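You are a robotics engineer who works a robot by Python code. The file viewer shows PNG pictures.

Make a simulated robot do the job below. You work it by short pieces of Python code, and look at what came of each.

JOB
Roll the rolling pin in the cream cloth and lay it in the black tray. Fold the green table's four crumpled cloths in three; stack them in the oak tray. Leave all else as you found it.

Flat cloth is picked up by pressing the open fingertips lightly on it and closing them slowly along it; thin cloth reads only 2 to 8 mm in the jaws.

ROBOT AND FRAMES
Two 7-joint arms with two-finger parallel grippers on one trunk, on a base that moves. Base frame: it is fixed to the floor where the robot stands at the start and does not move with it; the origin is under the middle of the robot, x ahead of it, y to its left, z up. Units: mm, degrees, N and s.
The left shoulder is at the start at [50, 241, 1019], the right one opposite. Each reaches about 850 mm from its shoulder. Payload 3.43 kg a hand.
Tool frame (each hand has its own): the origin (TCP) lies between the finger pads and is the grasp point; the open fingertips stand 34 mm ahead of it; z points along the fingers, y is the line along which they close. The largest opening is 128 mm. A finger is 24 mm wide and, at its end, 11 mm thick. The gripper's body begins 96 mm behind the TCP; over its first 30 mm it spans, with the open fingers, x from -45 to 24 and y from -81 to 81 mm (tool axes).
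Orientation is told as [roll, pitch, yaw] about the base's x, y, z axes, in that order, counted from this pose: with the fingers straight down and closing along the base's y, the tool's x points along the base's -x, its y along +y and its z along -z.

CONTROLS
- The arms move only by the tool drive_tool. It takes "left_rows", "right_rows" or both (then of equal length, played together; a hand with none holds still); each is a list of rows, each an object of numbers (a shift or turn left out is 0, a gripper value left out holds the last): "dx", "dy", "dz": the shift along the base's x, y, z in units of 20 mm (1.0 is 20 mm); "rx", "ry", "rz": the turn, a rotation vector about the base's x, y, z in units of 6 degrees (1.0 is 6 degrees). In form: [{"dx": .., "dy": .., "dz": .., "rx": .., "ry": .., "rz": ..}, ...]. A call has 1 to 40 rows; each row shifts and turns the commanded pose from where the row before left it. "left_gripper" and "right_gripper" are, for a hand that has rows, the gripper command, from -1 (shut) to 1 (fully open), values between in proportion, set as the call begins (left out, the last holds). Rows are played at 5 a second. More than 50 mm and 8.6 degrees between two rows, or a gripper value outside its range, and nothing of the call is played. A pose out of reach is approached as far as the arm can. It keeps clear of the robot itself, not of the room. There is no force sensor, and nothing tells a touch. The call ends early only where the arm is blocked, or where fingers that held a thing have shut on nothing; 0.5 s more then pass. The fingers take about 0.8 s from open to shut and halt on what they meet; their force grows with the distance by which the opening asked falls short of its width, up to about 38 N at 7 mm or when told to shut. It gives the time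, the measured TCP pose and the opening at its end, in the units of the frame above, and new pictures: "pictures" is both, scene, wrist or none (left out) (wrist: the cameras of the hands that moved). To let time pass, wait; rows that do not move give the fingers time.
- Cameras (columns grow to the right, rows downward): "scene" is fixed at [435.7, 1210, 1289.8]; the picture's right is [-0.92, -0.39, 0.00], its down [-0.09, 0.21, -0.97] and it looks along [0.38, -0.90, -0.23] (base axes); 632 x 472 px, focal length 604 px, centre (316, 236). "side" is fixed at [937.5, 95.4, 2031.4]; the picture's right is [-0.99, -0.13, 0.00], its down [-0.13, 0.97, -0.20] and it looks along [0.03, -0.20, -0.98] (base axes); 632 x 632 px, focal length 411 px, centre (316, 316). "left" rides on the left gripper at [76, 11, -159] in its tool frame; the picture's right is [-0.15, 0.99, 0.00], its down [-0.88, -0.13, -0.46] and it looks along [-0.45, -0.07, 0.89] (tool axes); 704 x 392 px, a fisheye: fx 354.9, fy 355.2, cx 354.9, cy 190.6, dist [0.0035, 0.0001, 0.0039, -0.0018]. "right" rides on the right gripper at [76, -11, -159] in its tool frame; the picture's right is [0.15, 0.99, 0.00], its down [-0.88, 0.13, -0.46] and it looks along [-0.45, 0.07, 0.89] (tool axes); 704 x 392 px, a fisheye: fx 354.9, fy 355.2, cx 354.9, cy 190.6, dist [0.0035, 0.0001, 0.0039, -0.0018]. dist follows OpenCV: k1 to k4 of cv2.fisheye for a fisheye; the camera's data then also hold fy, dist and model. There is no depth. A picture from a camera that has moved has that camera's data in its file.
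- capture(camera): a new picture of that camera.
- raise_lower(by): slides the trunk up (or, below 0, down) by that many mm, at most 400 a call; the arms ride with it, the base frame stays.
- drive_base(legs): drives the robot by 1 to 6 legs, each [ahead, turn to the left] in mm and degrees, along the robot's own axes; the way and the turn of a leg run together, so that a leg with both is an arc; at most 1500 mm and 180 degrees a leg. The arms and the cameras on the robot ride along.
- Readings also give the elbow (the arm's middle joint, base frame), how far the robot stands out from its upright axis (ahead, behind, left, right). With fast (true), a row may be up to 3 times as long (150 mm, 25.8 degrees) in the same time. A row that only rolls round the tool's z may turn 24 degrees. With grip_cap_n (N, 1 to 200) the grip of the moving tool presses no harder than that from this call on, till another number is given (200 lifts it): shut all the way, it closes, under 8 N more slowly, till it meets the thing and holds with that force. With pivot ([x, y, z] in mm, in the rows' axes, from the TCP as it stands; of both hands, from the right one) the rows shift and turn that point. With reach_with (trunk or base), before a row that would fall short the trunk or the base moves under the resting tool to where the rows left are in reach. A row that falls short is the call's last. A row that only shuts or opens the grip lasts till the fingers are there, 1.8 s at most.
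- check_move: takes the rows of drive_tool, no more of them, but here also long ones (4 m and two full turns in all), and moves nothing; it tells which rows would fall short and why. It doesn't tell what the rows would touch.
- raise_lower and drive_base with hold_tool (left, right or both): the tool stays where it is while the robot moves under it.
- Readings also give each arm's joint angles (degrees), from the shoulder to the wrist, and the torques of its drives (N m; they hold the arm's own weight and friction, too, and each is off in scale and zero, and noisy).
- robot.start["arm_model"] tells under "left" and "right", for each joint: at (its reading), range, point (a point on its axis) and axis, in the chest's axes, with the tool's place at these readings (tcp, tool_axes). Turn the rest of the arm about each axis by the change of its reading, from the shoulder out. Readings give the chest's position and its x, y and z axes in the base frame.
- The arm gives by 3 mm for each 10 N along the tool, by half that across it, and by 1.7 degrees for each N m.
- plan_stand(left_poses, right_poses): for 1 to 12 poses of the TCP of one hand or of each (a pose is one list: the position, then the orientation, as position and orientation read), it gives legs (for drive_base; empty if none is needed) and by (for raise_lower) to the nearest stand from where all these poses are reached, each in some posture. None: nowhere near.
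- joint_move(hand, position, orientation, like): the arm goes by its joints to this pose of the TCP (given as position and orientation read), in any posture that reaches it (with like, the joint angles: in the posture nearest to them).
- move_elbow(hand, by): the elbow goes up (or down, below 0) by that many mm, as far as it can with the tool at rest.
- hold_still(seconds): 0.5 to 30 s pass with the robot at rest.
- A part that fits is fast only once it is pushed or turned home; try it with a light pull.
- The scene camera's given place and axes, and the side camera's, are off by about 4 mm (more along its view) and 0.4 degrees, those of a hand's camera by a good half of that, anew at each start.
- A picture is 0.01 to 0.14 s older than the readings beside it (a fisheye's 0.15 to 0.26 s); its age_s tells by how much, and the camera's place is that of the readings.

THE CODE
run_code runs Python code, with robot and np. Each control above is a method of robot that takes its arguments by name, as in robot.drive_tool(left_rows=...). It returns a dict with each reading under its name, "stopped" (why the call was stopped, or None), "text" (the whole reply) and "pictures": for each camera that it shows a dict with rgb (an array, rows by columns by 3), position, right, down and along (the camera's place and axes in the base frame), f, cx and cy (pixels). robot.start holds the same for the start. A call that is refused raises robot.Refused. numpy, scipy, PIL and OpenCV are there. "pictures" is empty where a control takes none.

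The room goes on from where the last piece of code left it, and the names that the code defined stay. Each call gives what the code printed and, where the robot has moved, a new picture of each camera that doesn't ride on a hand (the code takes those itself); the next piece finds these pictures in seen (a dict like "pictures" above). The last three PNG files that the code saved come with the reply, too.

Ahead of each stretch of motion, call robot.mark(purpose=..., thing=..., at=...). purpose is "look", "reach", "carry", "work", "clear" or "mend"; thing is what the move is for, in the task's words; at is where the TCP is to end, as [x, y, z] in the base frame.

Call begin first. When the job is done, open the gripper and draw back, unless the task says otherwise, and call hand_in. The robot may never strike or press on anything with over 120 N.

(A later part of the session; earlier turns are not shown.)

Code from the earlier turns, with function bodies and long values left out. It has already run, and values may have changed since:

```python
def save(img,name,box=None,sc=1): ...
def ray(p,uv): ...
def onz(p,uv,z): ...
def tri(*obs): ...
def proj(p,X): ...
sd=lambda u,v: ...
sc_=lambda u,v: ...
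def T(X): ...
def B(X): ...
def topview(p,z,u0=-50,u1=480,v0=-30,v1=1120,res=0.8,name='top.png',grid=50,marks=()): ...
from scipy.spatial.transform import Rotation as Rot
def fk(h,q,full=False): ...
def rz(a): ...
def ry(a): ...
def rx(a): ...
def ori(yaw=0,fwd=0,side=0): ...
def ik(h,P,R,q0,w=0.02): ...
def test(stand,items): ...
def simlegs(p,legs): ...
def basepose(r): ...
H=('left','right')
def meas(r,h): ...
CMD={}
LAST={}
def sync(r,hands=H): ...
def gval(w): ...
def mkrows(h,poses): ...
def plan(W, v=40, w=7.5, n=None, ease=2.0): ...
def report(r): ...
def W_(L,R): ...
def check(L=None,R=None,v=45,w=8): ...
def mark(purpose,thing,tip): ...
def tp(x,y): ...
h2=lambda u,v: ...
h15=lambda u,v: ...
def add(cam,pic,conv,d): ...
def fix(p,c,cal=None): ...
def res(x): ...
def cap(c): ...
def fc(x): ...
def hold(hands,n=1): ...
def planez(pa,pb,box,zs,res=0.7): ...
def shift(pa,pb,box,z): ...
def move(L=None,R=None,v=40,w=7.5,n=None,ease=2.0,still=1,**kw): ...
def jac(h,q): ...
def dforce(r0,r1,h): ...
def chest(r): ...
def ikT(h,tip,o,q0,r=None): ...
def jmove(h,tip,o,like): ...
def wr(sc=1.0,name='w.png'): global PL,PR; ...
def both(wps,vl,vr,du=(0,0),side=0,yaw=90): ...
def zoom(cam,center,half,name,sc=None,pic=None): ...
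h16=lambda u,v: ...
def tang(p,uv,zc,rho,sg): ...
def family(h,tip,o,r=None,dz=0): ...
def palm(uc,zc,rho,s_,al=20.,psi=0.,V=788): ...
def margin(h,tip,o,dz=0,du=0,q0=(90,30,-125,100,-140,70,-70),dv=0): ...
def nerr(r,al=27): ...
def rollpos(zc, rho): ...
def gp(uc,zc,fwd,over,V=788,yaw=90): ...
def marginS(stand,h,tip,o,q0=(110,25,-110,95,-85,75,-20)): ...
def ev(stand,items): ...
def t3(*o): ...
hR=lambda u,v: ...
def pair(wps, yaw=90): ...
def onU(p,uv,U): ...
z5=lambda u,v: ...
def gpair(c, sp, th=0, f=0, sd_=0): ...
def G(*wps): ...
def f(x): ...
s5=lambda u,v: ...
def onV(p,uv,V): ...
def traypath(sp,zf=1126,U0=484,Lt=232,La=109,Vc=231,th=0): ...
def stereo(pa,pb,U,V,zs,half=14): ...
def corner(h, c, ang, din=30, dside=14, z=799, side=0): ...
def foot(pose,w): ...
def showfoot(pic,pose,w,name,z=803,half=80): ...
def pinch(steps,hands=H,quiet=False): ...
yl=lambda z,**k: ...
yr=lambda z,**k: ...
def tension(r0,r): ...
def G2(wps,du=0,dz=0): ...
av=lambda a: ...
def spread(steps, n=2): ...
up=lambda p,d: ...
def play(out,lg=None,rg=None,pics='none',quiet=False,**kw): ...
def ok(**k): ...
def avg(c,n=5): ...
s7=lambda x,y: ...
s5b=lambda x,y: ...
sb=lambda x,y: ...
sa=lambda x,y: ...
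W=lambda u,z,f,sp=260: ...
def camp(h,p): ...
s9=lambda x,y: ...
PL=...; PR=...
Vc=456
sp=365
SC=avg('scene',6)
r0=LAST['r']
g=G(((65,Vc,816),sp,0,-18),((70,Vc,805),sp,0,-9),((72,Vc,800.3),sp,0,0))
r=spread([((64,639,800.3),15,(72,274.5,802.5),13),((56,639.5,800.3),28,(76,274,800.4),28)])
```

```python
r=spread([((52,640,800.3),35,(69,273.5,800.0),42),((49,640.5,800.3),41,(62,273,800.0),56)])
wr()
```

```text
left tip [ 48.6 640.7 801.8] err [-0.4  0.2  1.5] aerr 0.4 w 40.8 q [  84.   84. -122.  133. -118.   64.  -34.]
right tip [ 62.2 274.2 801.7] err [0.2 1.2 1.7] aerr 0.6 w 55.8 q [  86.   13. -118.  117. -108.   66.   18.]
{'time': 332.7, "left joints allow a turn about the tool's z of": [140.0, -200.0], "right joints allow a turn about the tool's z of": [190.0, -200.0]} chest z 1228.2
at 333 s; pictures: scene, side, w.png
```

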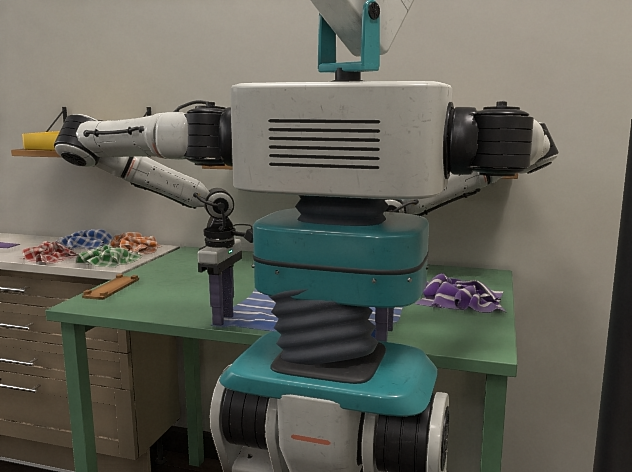

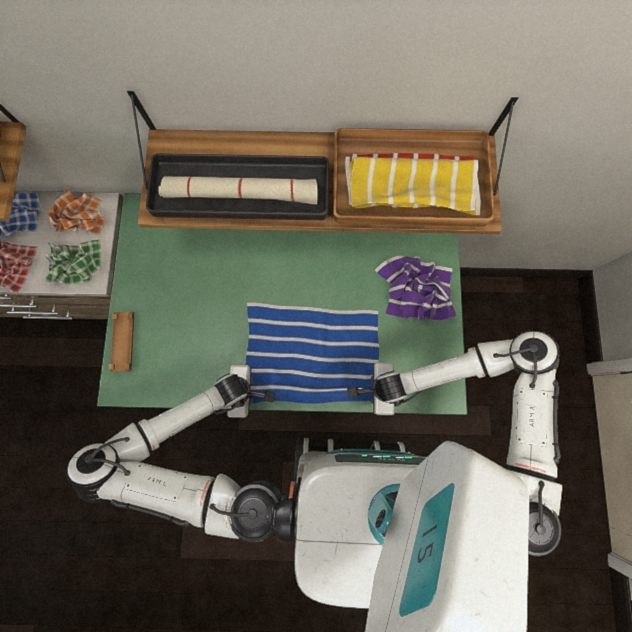

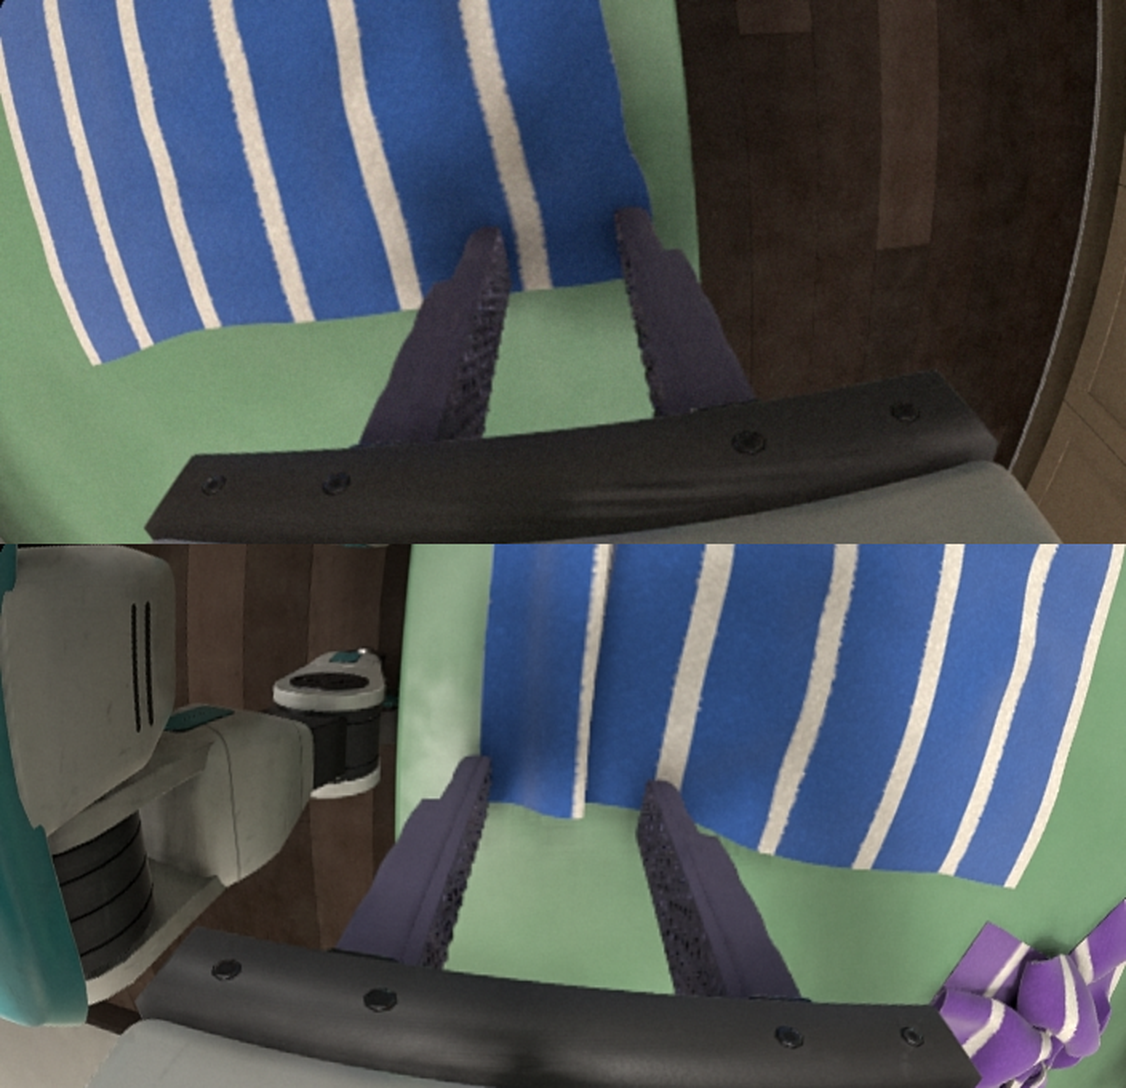

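```python
r=spread([(None,None,(57,272.5,800.0),67),(None,None,(52,272.5,800.0),78)])
wr();PS=avg('side',3);topview(PS,801,-20,400,200,720,0.5,'top.png')
```

```text
left tip [ 48.5 640.7 801.8] err [-0.5  0.2  1.5] aerr 0.3 w 40.8 q [  84.   84. -122.  133. -118.   64.  -34.]
right tip [ 51.6 273.6 801.8] err [-0.4  1.1  1.8] aerr 0.3 w 77.4 q [  86.   12. -118.  119. -109.   67.   20.]
{'time': 334.2, "right joints allow a turn about the tool's z of": [180.0, -200.0]} chest z 1228.2
at 334 s; pictures: scene, side, w.png, top.png
```

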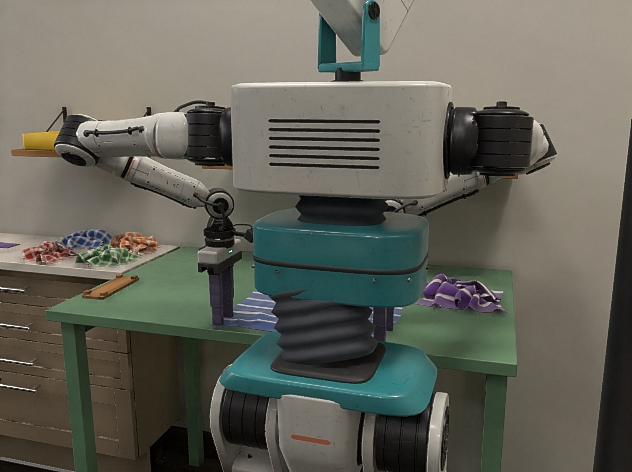

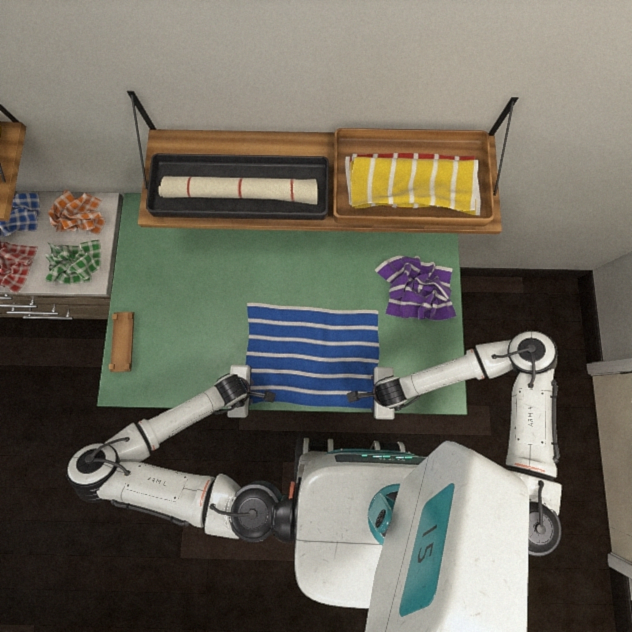

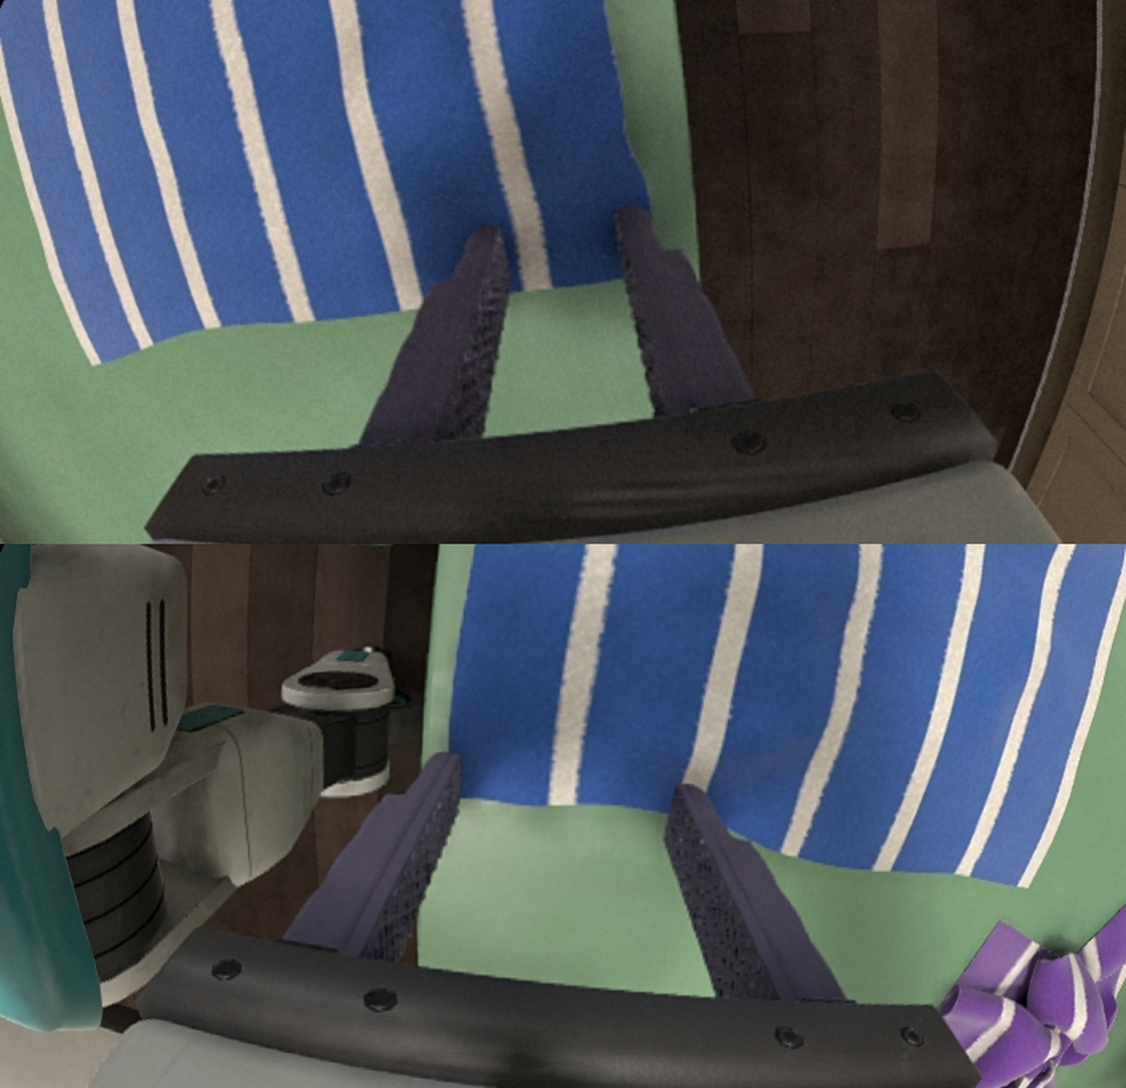

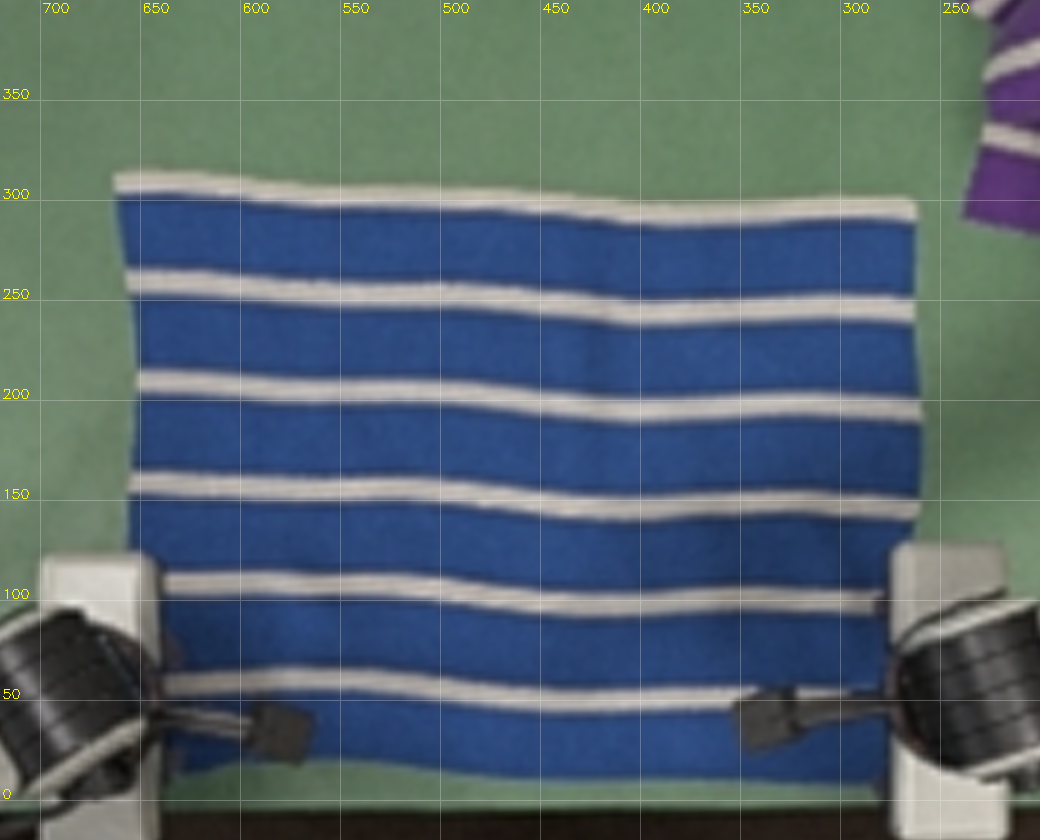

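```python
l,r_=gpair((153.5,388.5,799),259,90)
Lw=[((49,640,822),(90,0,0)),((42,530,855),(135,0,0)),up(l,24)]
Rw=[((52,272.5,822),(-90,0,0)),((190,295,860),(-45,0,0)),up(r_,24)]
def ok2(*segs):
    # checks consecutive moves with their own rows
    keep=dict(CMD);rows={'left':[],'right':[]}
    for s in segs:
        s=dict(s);L=s.pop('L',None);R=s.pop('R',None)
        out=plan(W_(L,R),s.get('v',40),s.get('w',7.5),s.get('n'),s.get('ease',2.0));N=len(next(iter(out.values())))
        for h in H:
            if h in out: rows[h]+=mkrows(h,out[h]);CMD[h]=out[h][-1]
            else: rows[h]+=[{}]*N
    CMD.update(keep)
    while len(rows['left'])>40:
        for h in H:
            a,b=rows[h][0:2];i=len(rows[h])%7*2;a,b=rows[h][i],rows[h][i+1]
            w_=(Rot.from_rotvec([b.get(k,0)*6 for k in('rx','ry','rz')],degrees=True)*Rot.from_rotvec([a.get(k,0)*6 for k in('rx','ry','rz')],degrees=True)).as_rotvec(degrees=True)/6
            rows[h][i:i+2]=[dict({k:a.get(k,0)+b.get(k,0) for k in('dx','dy','dz')},rx=float(w_[0]),ry=float(w_[1]),rz=float(w_[2]))]
    t=robot.check_move(left_rows=rows['left'],right_rows=rows['right'])['text'];print(len(rows['left']),t);return 'every row' in t
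if ok2(dict(L=Lw,R=Rw,v=[22,40,40]),dict(L=[up(l,-8)],R=[up(r_,-8)],n=4)):
    mark('reach','blue cloth: its first fold line',l[0])
    r=move(Lw,Rw,v=[22,40,40]);wr()
```

```text
19 every row is in reach
left tip [ 22.5 388.6 823.5] err [-1.5  0.1  0.5] aerr 0.5 w 41.1 q [  71.   29. -105.  132. -118.   84.  107.]
right tip [280.9 389.  822.8] err [-2.1  0.5 -0.2] aerr 0.3 w 77.7 q [  82.  -14. -108.   46.  -85.   73. -121.]
{'time': 337.7, "left joints allow a turn about the tool's z of": [310.0, -90.0], "right joints allow a turn about the tool's z of": [290.0, -50.0]} chest z 1228.2
at 338 s; pictures: scene, side, w.png
```

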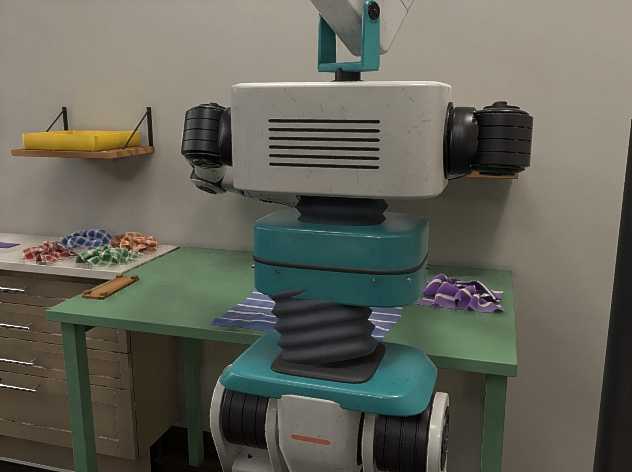

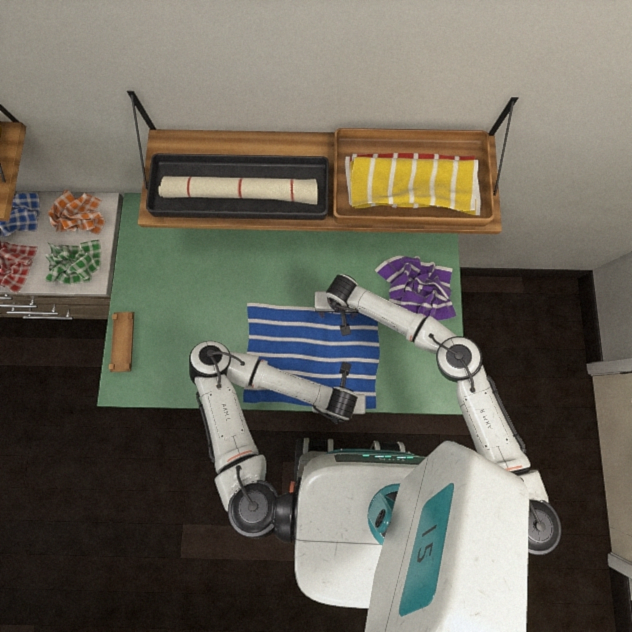

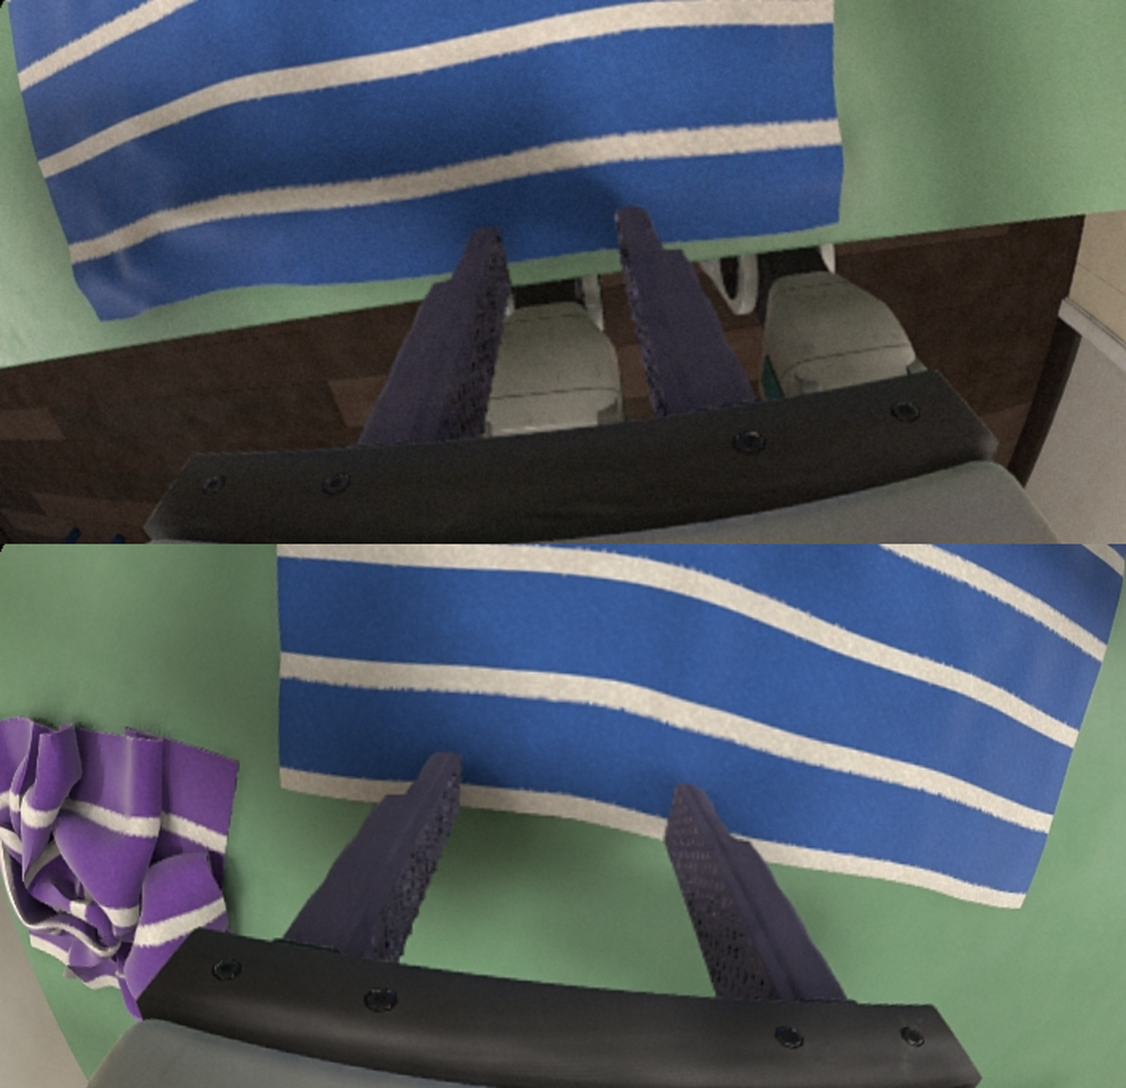

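```python
pts={}
for nm,uv in dict(nearR=(838,221),nearR2=(842,160),nearmid=(560,257)).items(): pts[nm]=T(onz(PL,h16(*uv),801));print(nm,pts[nm].round(1))
for nm,uv in dict(farR=(280,788),farmid=(565,815)).items(): pts[nm]=T(onz(PR,hR(*uv),801));print(nm,pts[nm].round(1))
l=(np.array([pts['nearmid'][0]+14+1.3,pts['nearR2'][1]+127,799]),l[1]);r_=(np.array([pts['farmid'][0]-14.5+1.8,pts['farR'][1]+126,799]),r_[1]);print(l[0],r_[0])
if ok2(dict(L=[up(l,7),up(l,-6)],R=[up(r_,7),up(r_,-6)],n=4)):
    r0=LAST['r'];r=move([up(l,7),l],[up(r_,7),r_],n=4,lg=50,rg=50,still=1)
    fl,fr=dforce(r0,r,'left'),dforce(r0,r,'right');print(fl,fr)
    if fl[2]>3.5 and fr[2]>3.5:
        mark('work','blue cloth: pinch its first fold line',l[0])
        r=pinch((38,26,13,0))
    wr()
```

```text
nearR [  8.9 270.5 801. ]
nearR2 [ 35.9 269.1 801. ]
nearmid [  8.3 390.8 801. ]
farR [300.4 264.4 801. ]
farmid [296.9 390.9 801. ]
[ 23.6 396.1 799. ] [284.2 390.4 799. ]
4 every row is in reach
left tip [ 22.3 396.4 801.6] err [-1.4  0.3  2.6] aerr 0.5 w 50.1 q [  69.   31. -107.  131. -122.   82.  106.]
right tip [283.  390.6 801.3] err [-1.2  0.2  2.3] aerr 0.3 w 49.5 q [  78.  -16. -109.   40.  -85.   72. -123.]
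{'time': 338.8, "left joints allow a turn about the tool's z of": [310.0, -100.0], "right joints allow a turn about the tool's z of": [290.0, -40.0]} chest z 1228.6
[0.2 0.9 6.4] [-0.2 -1.3  6.5]
widths 3.3 3.0 t 348.6
at 349 s; pictures: scene, side, w.png
```

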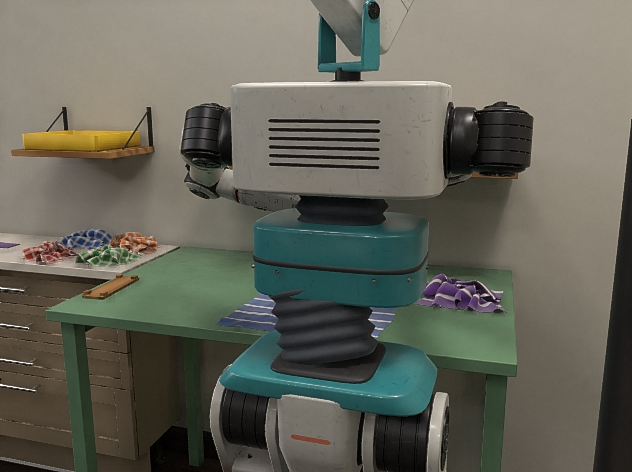

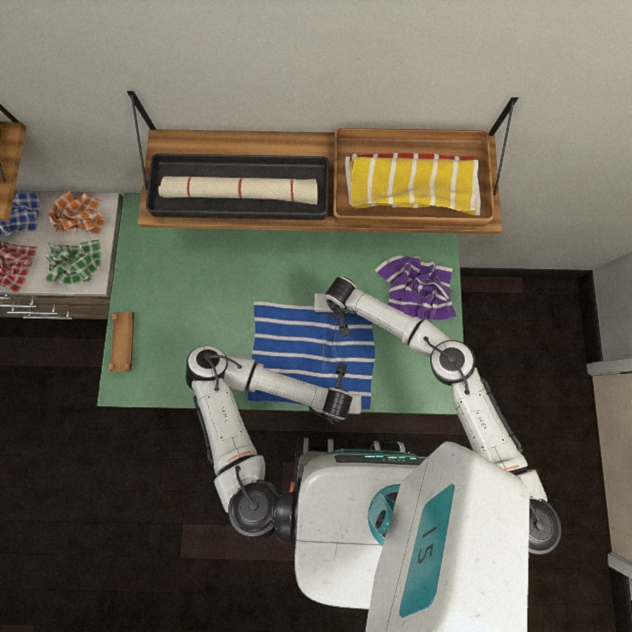

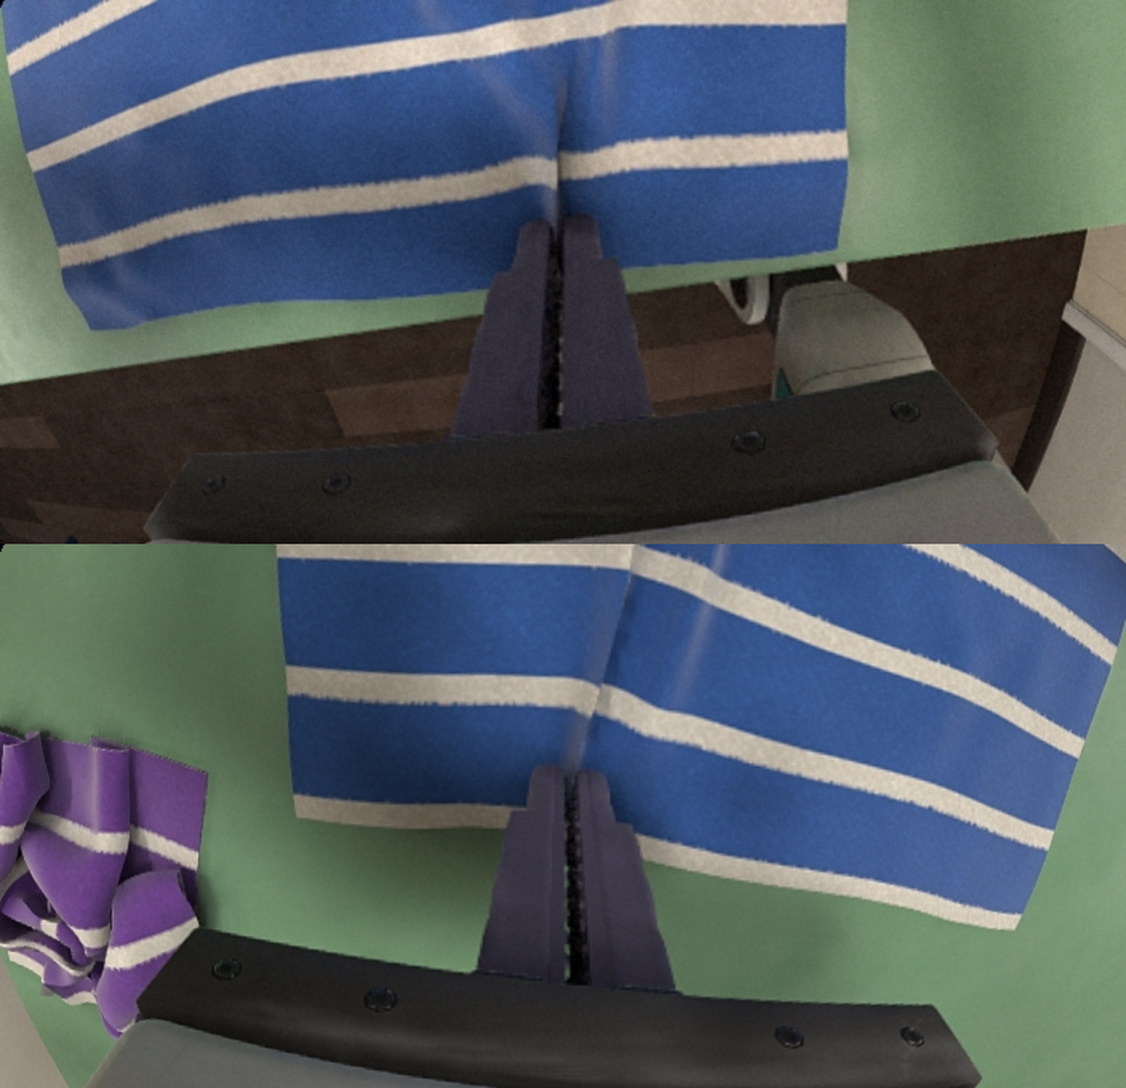

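```python
lift=[((154,398,860),260,90,0),((160,405,980),259,78,0),((185,375,1100),258,45,8),((228,310,1230),258,14,20),((285,255,1375),259,0,33)]
over,out_,back=traypath(260,zf=1135,Lt=245,La=111,U0=488)
vv=[26,36,40,40,40,34,24,13]
if ok2(dict(**G(*(lift+over)),v=vv,w=6.5),dict(**G(*out_),v=40)):
    mark('carry','blue cloth: to the oak tray',gpair(*over[-1])[0][0])
    r=move(**G(*(lift+over)),v=vv,w=6.5)
    r=robot.hold_still(seconds=1.0)
    wr();PS=avg('side',3);save(PS['rgb'],'b.png',(320,60,560,260),5);SC=avg('scene',3);save(SC['rgb'],'a.png',(300,0,520,170),5)
```

```text
38 every row is in reach
left tip [ 474.7  361.1 1400.2] err [-1.3  0.1  0.2] aerr 0.4 w 2.4 q [131.   8. -97.  54. -98.  75. -41.]
right tip [ 474.7  101.  1399.9] err [-1.3 -0.  -0.1] aerr 0.3 w 3.0 q [131.  27. -97.  65. -96.  71. -51.]
{'time': 355.3, "left joints allow a turn about the tool's z of": [130.0, -210.0], "right joints allow a turn about the tool's z of": [220.0, -120.0]} chest z 1228.1
at 359 s; pictures: scene, side, w.png, b.png, a.png
```

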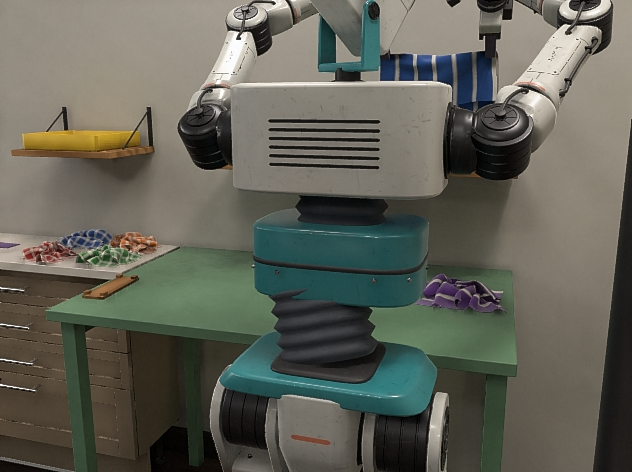

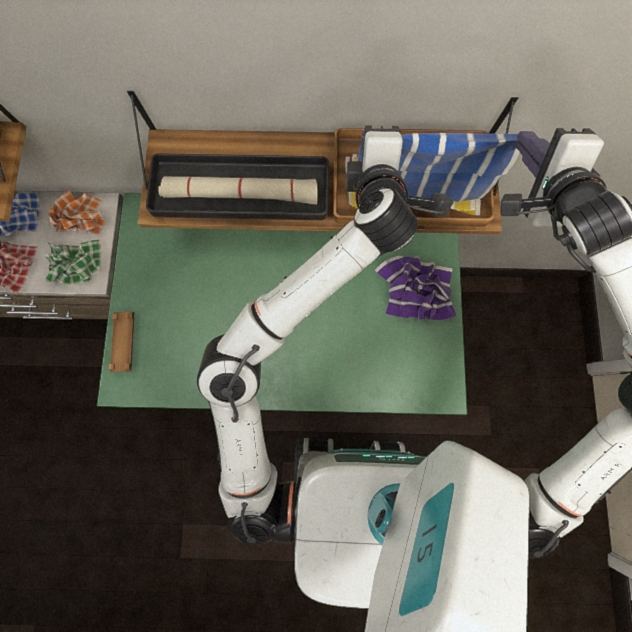

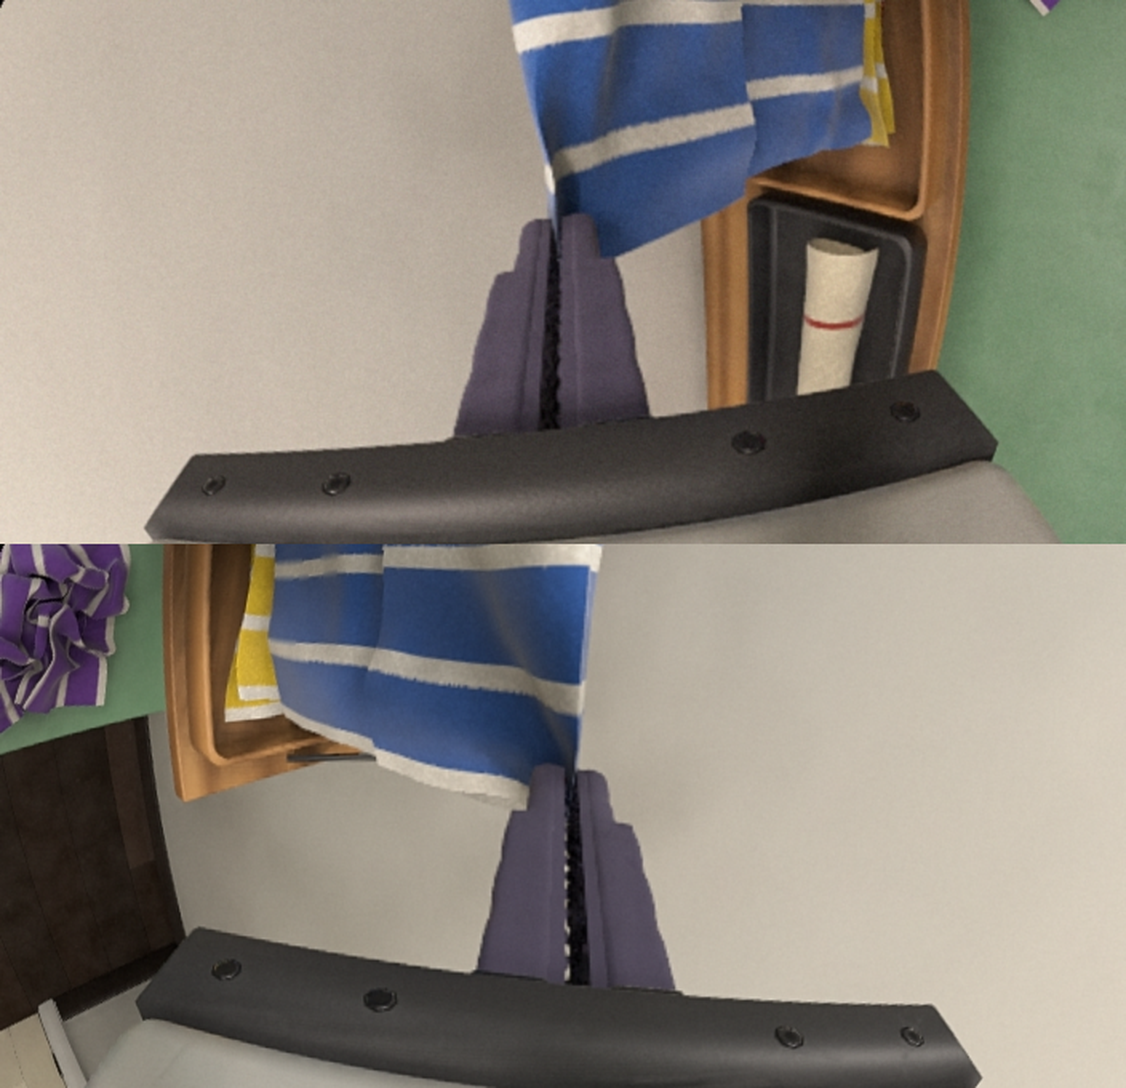

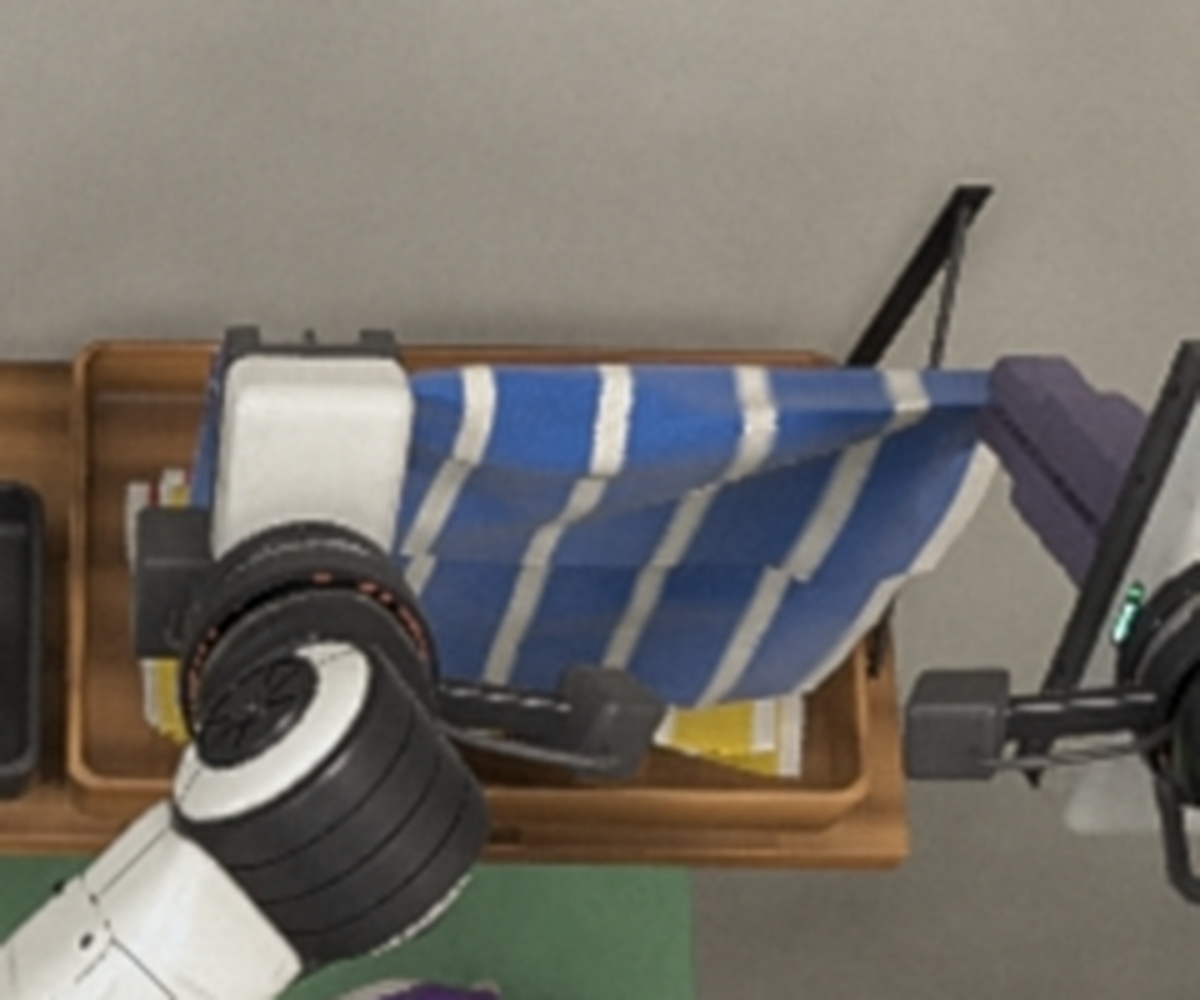

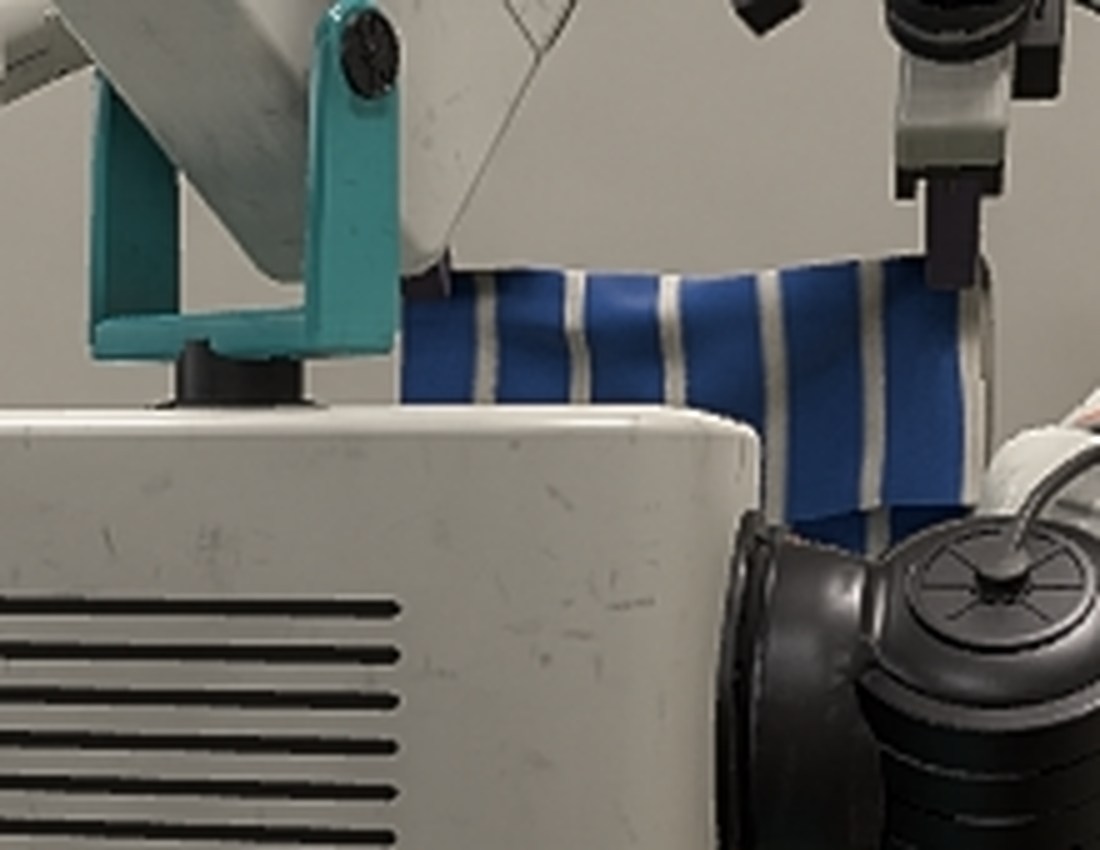

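```python
print('long s1',t3((PS,sb(708,704)),(PR,hR(270,650))),'A s1',t3((PS,sb(797,578)),(PR,hR(371,660)),(SC,sa(872,508))))
mark('work','blue cloth: fold it in three onto the stack',gpair(*out_[-1])[0][0])
r=move(**G(*out_),v=[12,12,16,20,18])
wr();PS=avg('side',3);save(PS['rgb'],'b.png',(320,60,560,260),5)
```

```text
long s1 (array([ 483.8,  122.8, 1158.3]), np.float64(0.8)) A s1 (array([ 472.6,  132.1, 1284.4]), np.float64(1.6))
left tip [ 626.1  361.1 1249.4] err [-0.9  0.1  0.4] aerr 0.1 w 2.4 q [ 108.   -1. -105.   34. -114.   47.  -38.]
right tip [ 626.3  101.2 1249.2] err [-0.7  0.2  0.2] aerr 0.3 w 3.0 q [ 108.   18. -102.   47. -112.   42.  -47.]
{'time': 362.3, "left joints allow a turn about the tool's z of": [130.0, -220.0], "right joints allow a turn about the tool's z of": [230.0, -120.0]} chest z 1228.1
at 362 s; pictures: scene, side, w.png, b.png
```

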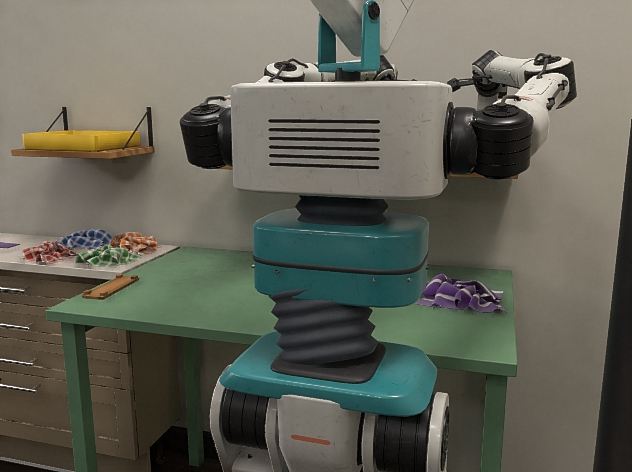

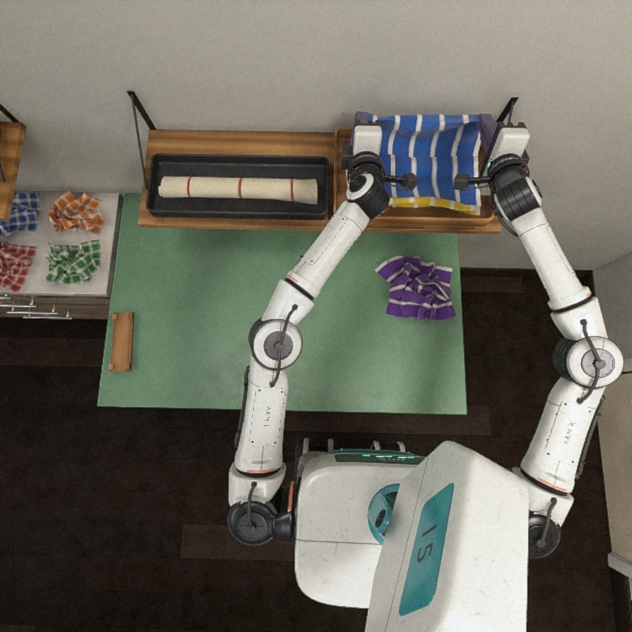

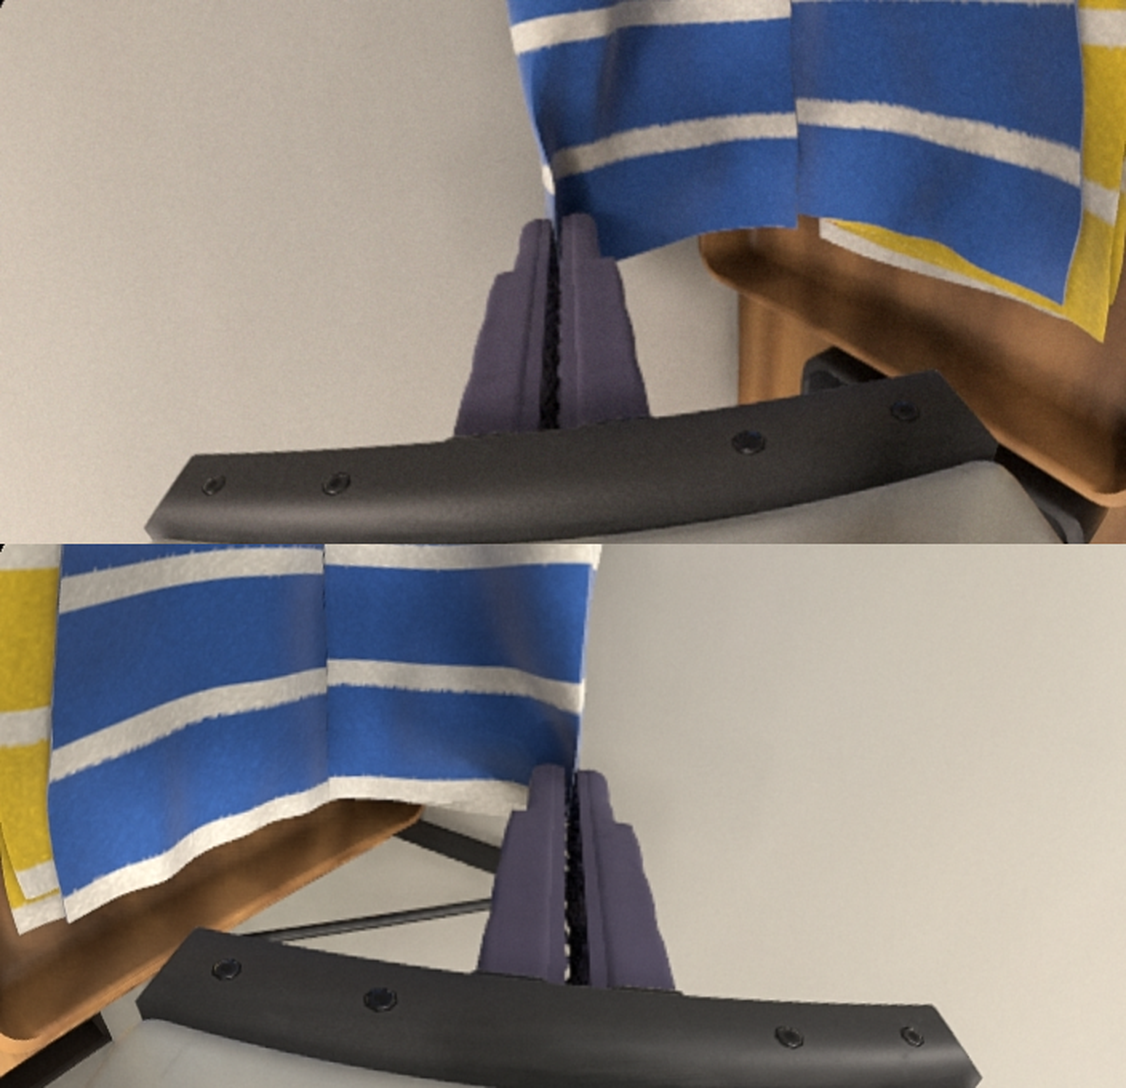

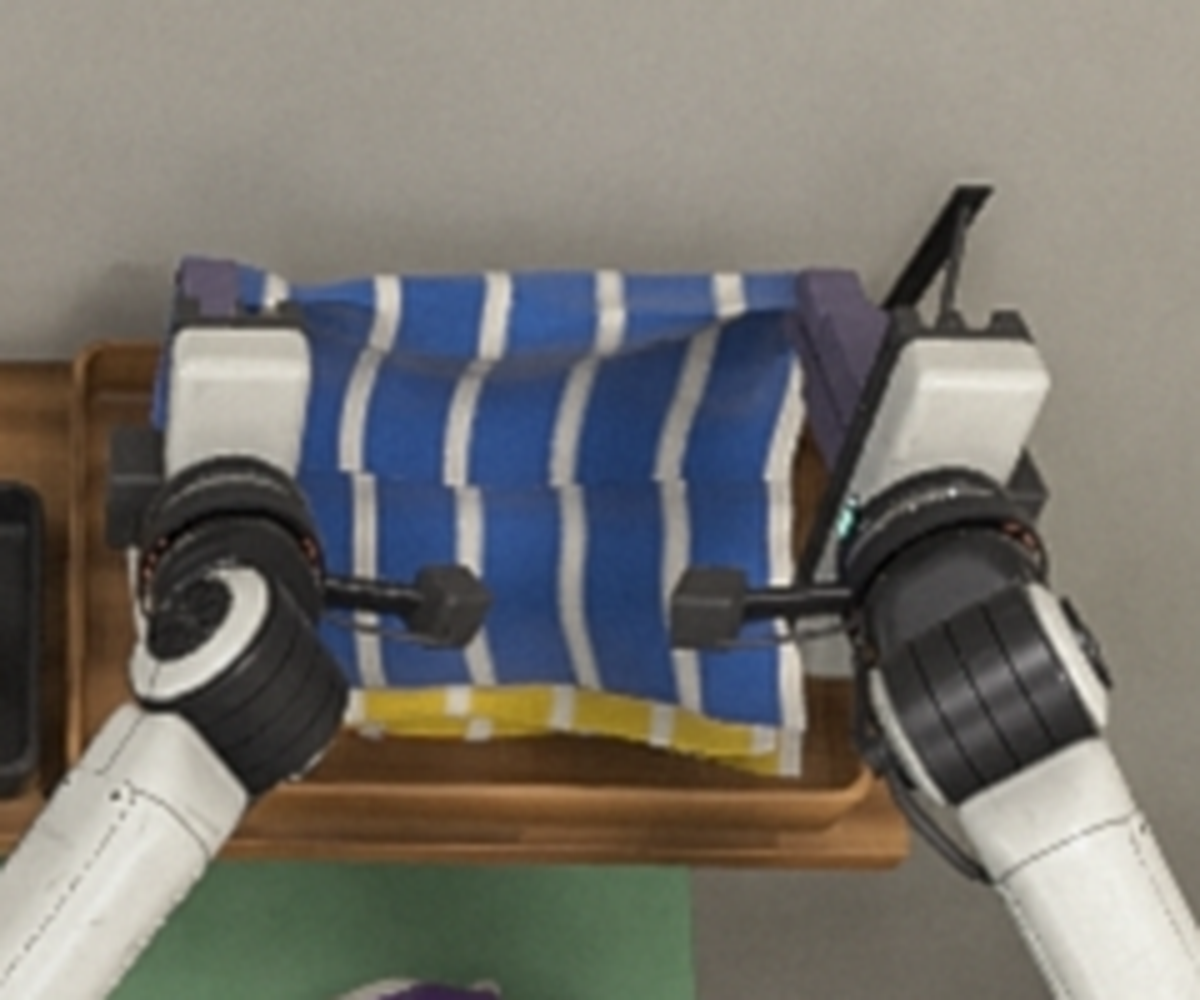

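```python
print('A corner R',t3((PS,sb(788,480)),(PR,hR(330,798))))
print('A s1',t3((PS,sb(668,480)),(PR,hR(328,673))))
print('A s2',t3((PS,sb(563,485)),(PR,hR(324,557))))
print('A s4',t3((PS,sb(350,470)),(PL,h16(791,5))))
print('first s1',t3((PS,sb(690,710)),(PR,hR(52,765))))
print('first s2',t3((PS,sb(588,688)),(PR,hR(60,598))))
print('first cR',t3((PS,sb(806,730)),(PR,hR(68,922))))
print('yellow crease s1',t3((PS,sb(660,745)),(PR,hR(0,730))))
print('first cL',T(onz(PL,h16(1063,305),1135)).round(),T(onz(PL,h16(1080,168),1145)).round())
```

```text
A corner R (array([ 607. ,   76.4, 1144.7]), np.float64(1.5))
A s1 (array([ 598.4,  135.7, 1154.2]), np.float64(0.4))
A s2 (array([ 601.9,  181.4, 1143.5]), np.float64(0.2))
A s4 (array([ 606.1,  282.4, 1145.5]), np.float64(0.7))
first s1 (array([ 490.7,  124.3, 1137.2]), np.float64(0.5))
first s2 (array([ 496.4,  173.6, 1145.4]), np.float64(0.2))
first cR (array([ 484. ,   68.8, 1132.1]), np.float64(0.9))
yellow crease s1 (array([ 476.2,  137.5, 1130.9]), np.float64(1.3))
first cL [ 490.  369. 1135.] [ 490.  323. 1145.]
at 362 s; pictures: none, as the robot has not moved
```

```python
back=[W(612,1243,63),W(566,1202,55),W(526,1169,46),W(499,1154,39)]
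if ok2(dict(**G(*back),v=[14,18,18,14],w=5)):
    r=move(**G(*back),v=[14,18,18,14],w=5)
    wr();PS=avg('side',3);save(PS['rgb'],'b.png',(320,60,560,260),5)
pl=corner('left',(291,239),-14,29);pr=corner('right',(288,26),16,29)
over,out_,back_=traypath(260,zf=1140,Lt=245,La=111,U0=485)
for hd in (-7,-10,-13):
    st=(-221.5,308,hd,1228);print(hd)
    print(' corners',[marginS(st,h,*p)[0] for h,p in (('left',pl),('right',pr))],marginS(st,'left',*pl)[1].round())
    for Vc_ in (300,330):
        print(' lay',Vc_,[marginS(st,h,*p)[0] for h,p in zip(H,gpair((55,Vc_,799),365,0))],'crease',[marginS(st,h,*p)[0] for h,p in zip(H,gpair((160,Vc_-73,799),260,90))])
    print(' tray',[[marginS(st,h,*p)[0] for h,p in zip(H,gpair(*w_))] for w_ in (over[1],out_[-1])],[marginS(st,h,*p)[1][3].round() for w_ in (over[1],out_[-1]) for h,p in zip(H,gpair(*w_))])
```

```text
10 every row is in reach
left tip [ 497.1  361.1 1154.3] err [-1.9  0.1  0.3] aerr 0.3 w 2.4 q [ 111.   11. -102.   61. -100.   70.  -35.]
right tip [ 497.6  101.4 1154.1] err [-1.4  0.4  0.1] aerr 0.4 w 2.7 q [ 112.   29. -103.   70.  -96.   65.  -47.]
{'time': 364.9, "left joints allow a turn about the tool's z of": [130.0, -210.0], "right joints allow a turn about the tool's z of": [220.0, -120.0]} chest z 1228.8
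-7
 corners [(17, 2, 0), (38, 3, 0)] [ 75.  -6. -97.  43. -97.  76. -46.]
 lay 300 [(7, 4, 0), (17, 4, 0)] crease [(26, 2, 0), (28, 2, 0)]
 lay 330 [(6, 4, 0), (18, 4, 0)] crease [(30, 2, 0), (24, 2, 0)]
 tray [[(34, 1, 0), (36, 2, 0)], [(35, 2, 0), (27, 2, 0)]] [np.float64(55.0), np.float64(46.0), np.float64(50.0), np.float64(31.0)]
-10
 corners [(22, 2, 0), (39, 3, 0)] [  78.   -1. -102.   50.  -92.   73.  -42.]
 lay 300 [(5, 4, 0), (19, 4, 0)] crease [(28, 2, 0), (24, 2, 0)]
 lay 330 [(4, 4, 0), (21, 4, 0)] crease [(29, 4, 0), (19, 2, 0)]
 tray [[(33, 1, 0), (31, 2, 0)], [(37, 3, 0), (10, 4, 0)]] [np.float64(59.0), np.float64(40.0), np.float64(56.0), np.float64(12.0)]
-13
 corners [(27, 2, 0), (37, 2, 0)] [  80.    4. -106.   55.  -89.   71.  -39.]
 lay 300 [(3, 4, 0), (21, 4, 0)] crease [(30, 2, 0), (19, 2, 0)]
 lay 330 [(2, 4, 0), (23, 4, 0)] crease [(26, 4, 0), (14, 2, 0)]
 tray [[(32, 1, 0), (25, 2, 0)], [(37, 3, 0), (6, 4, 10)]] [np.float64(63.0), np.float64(32.0), np.float64(62.0), np.float64(8.0)]
at 365 s; pictures: scene, side, w.png, b.png
```

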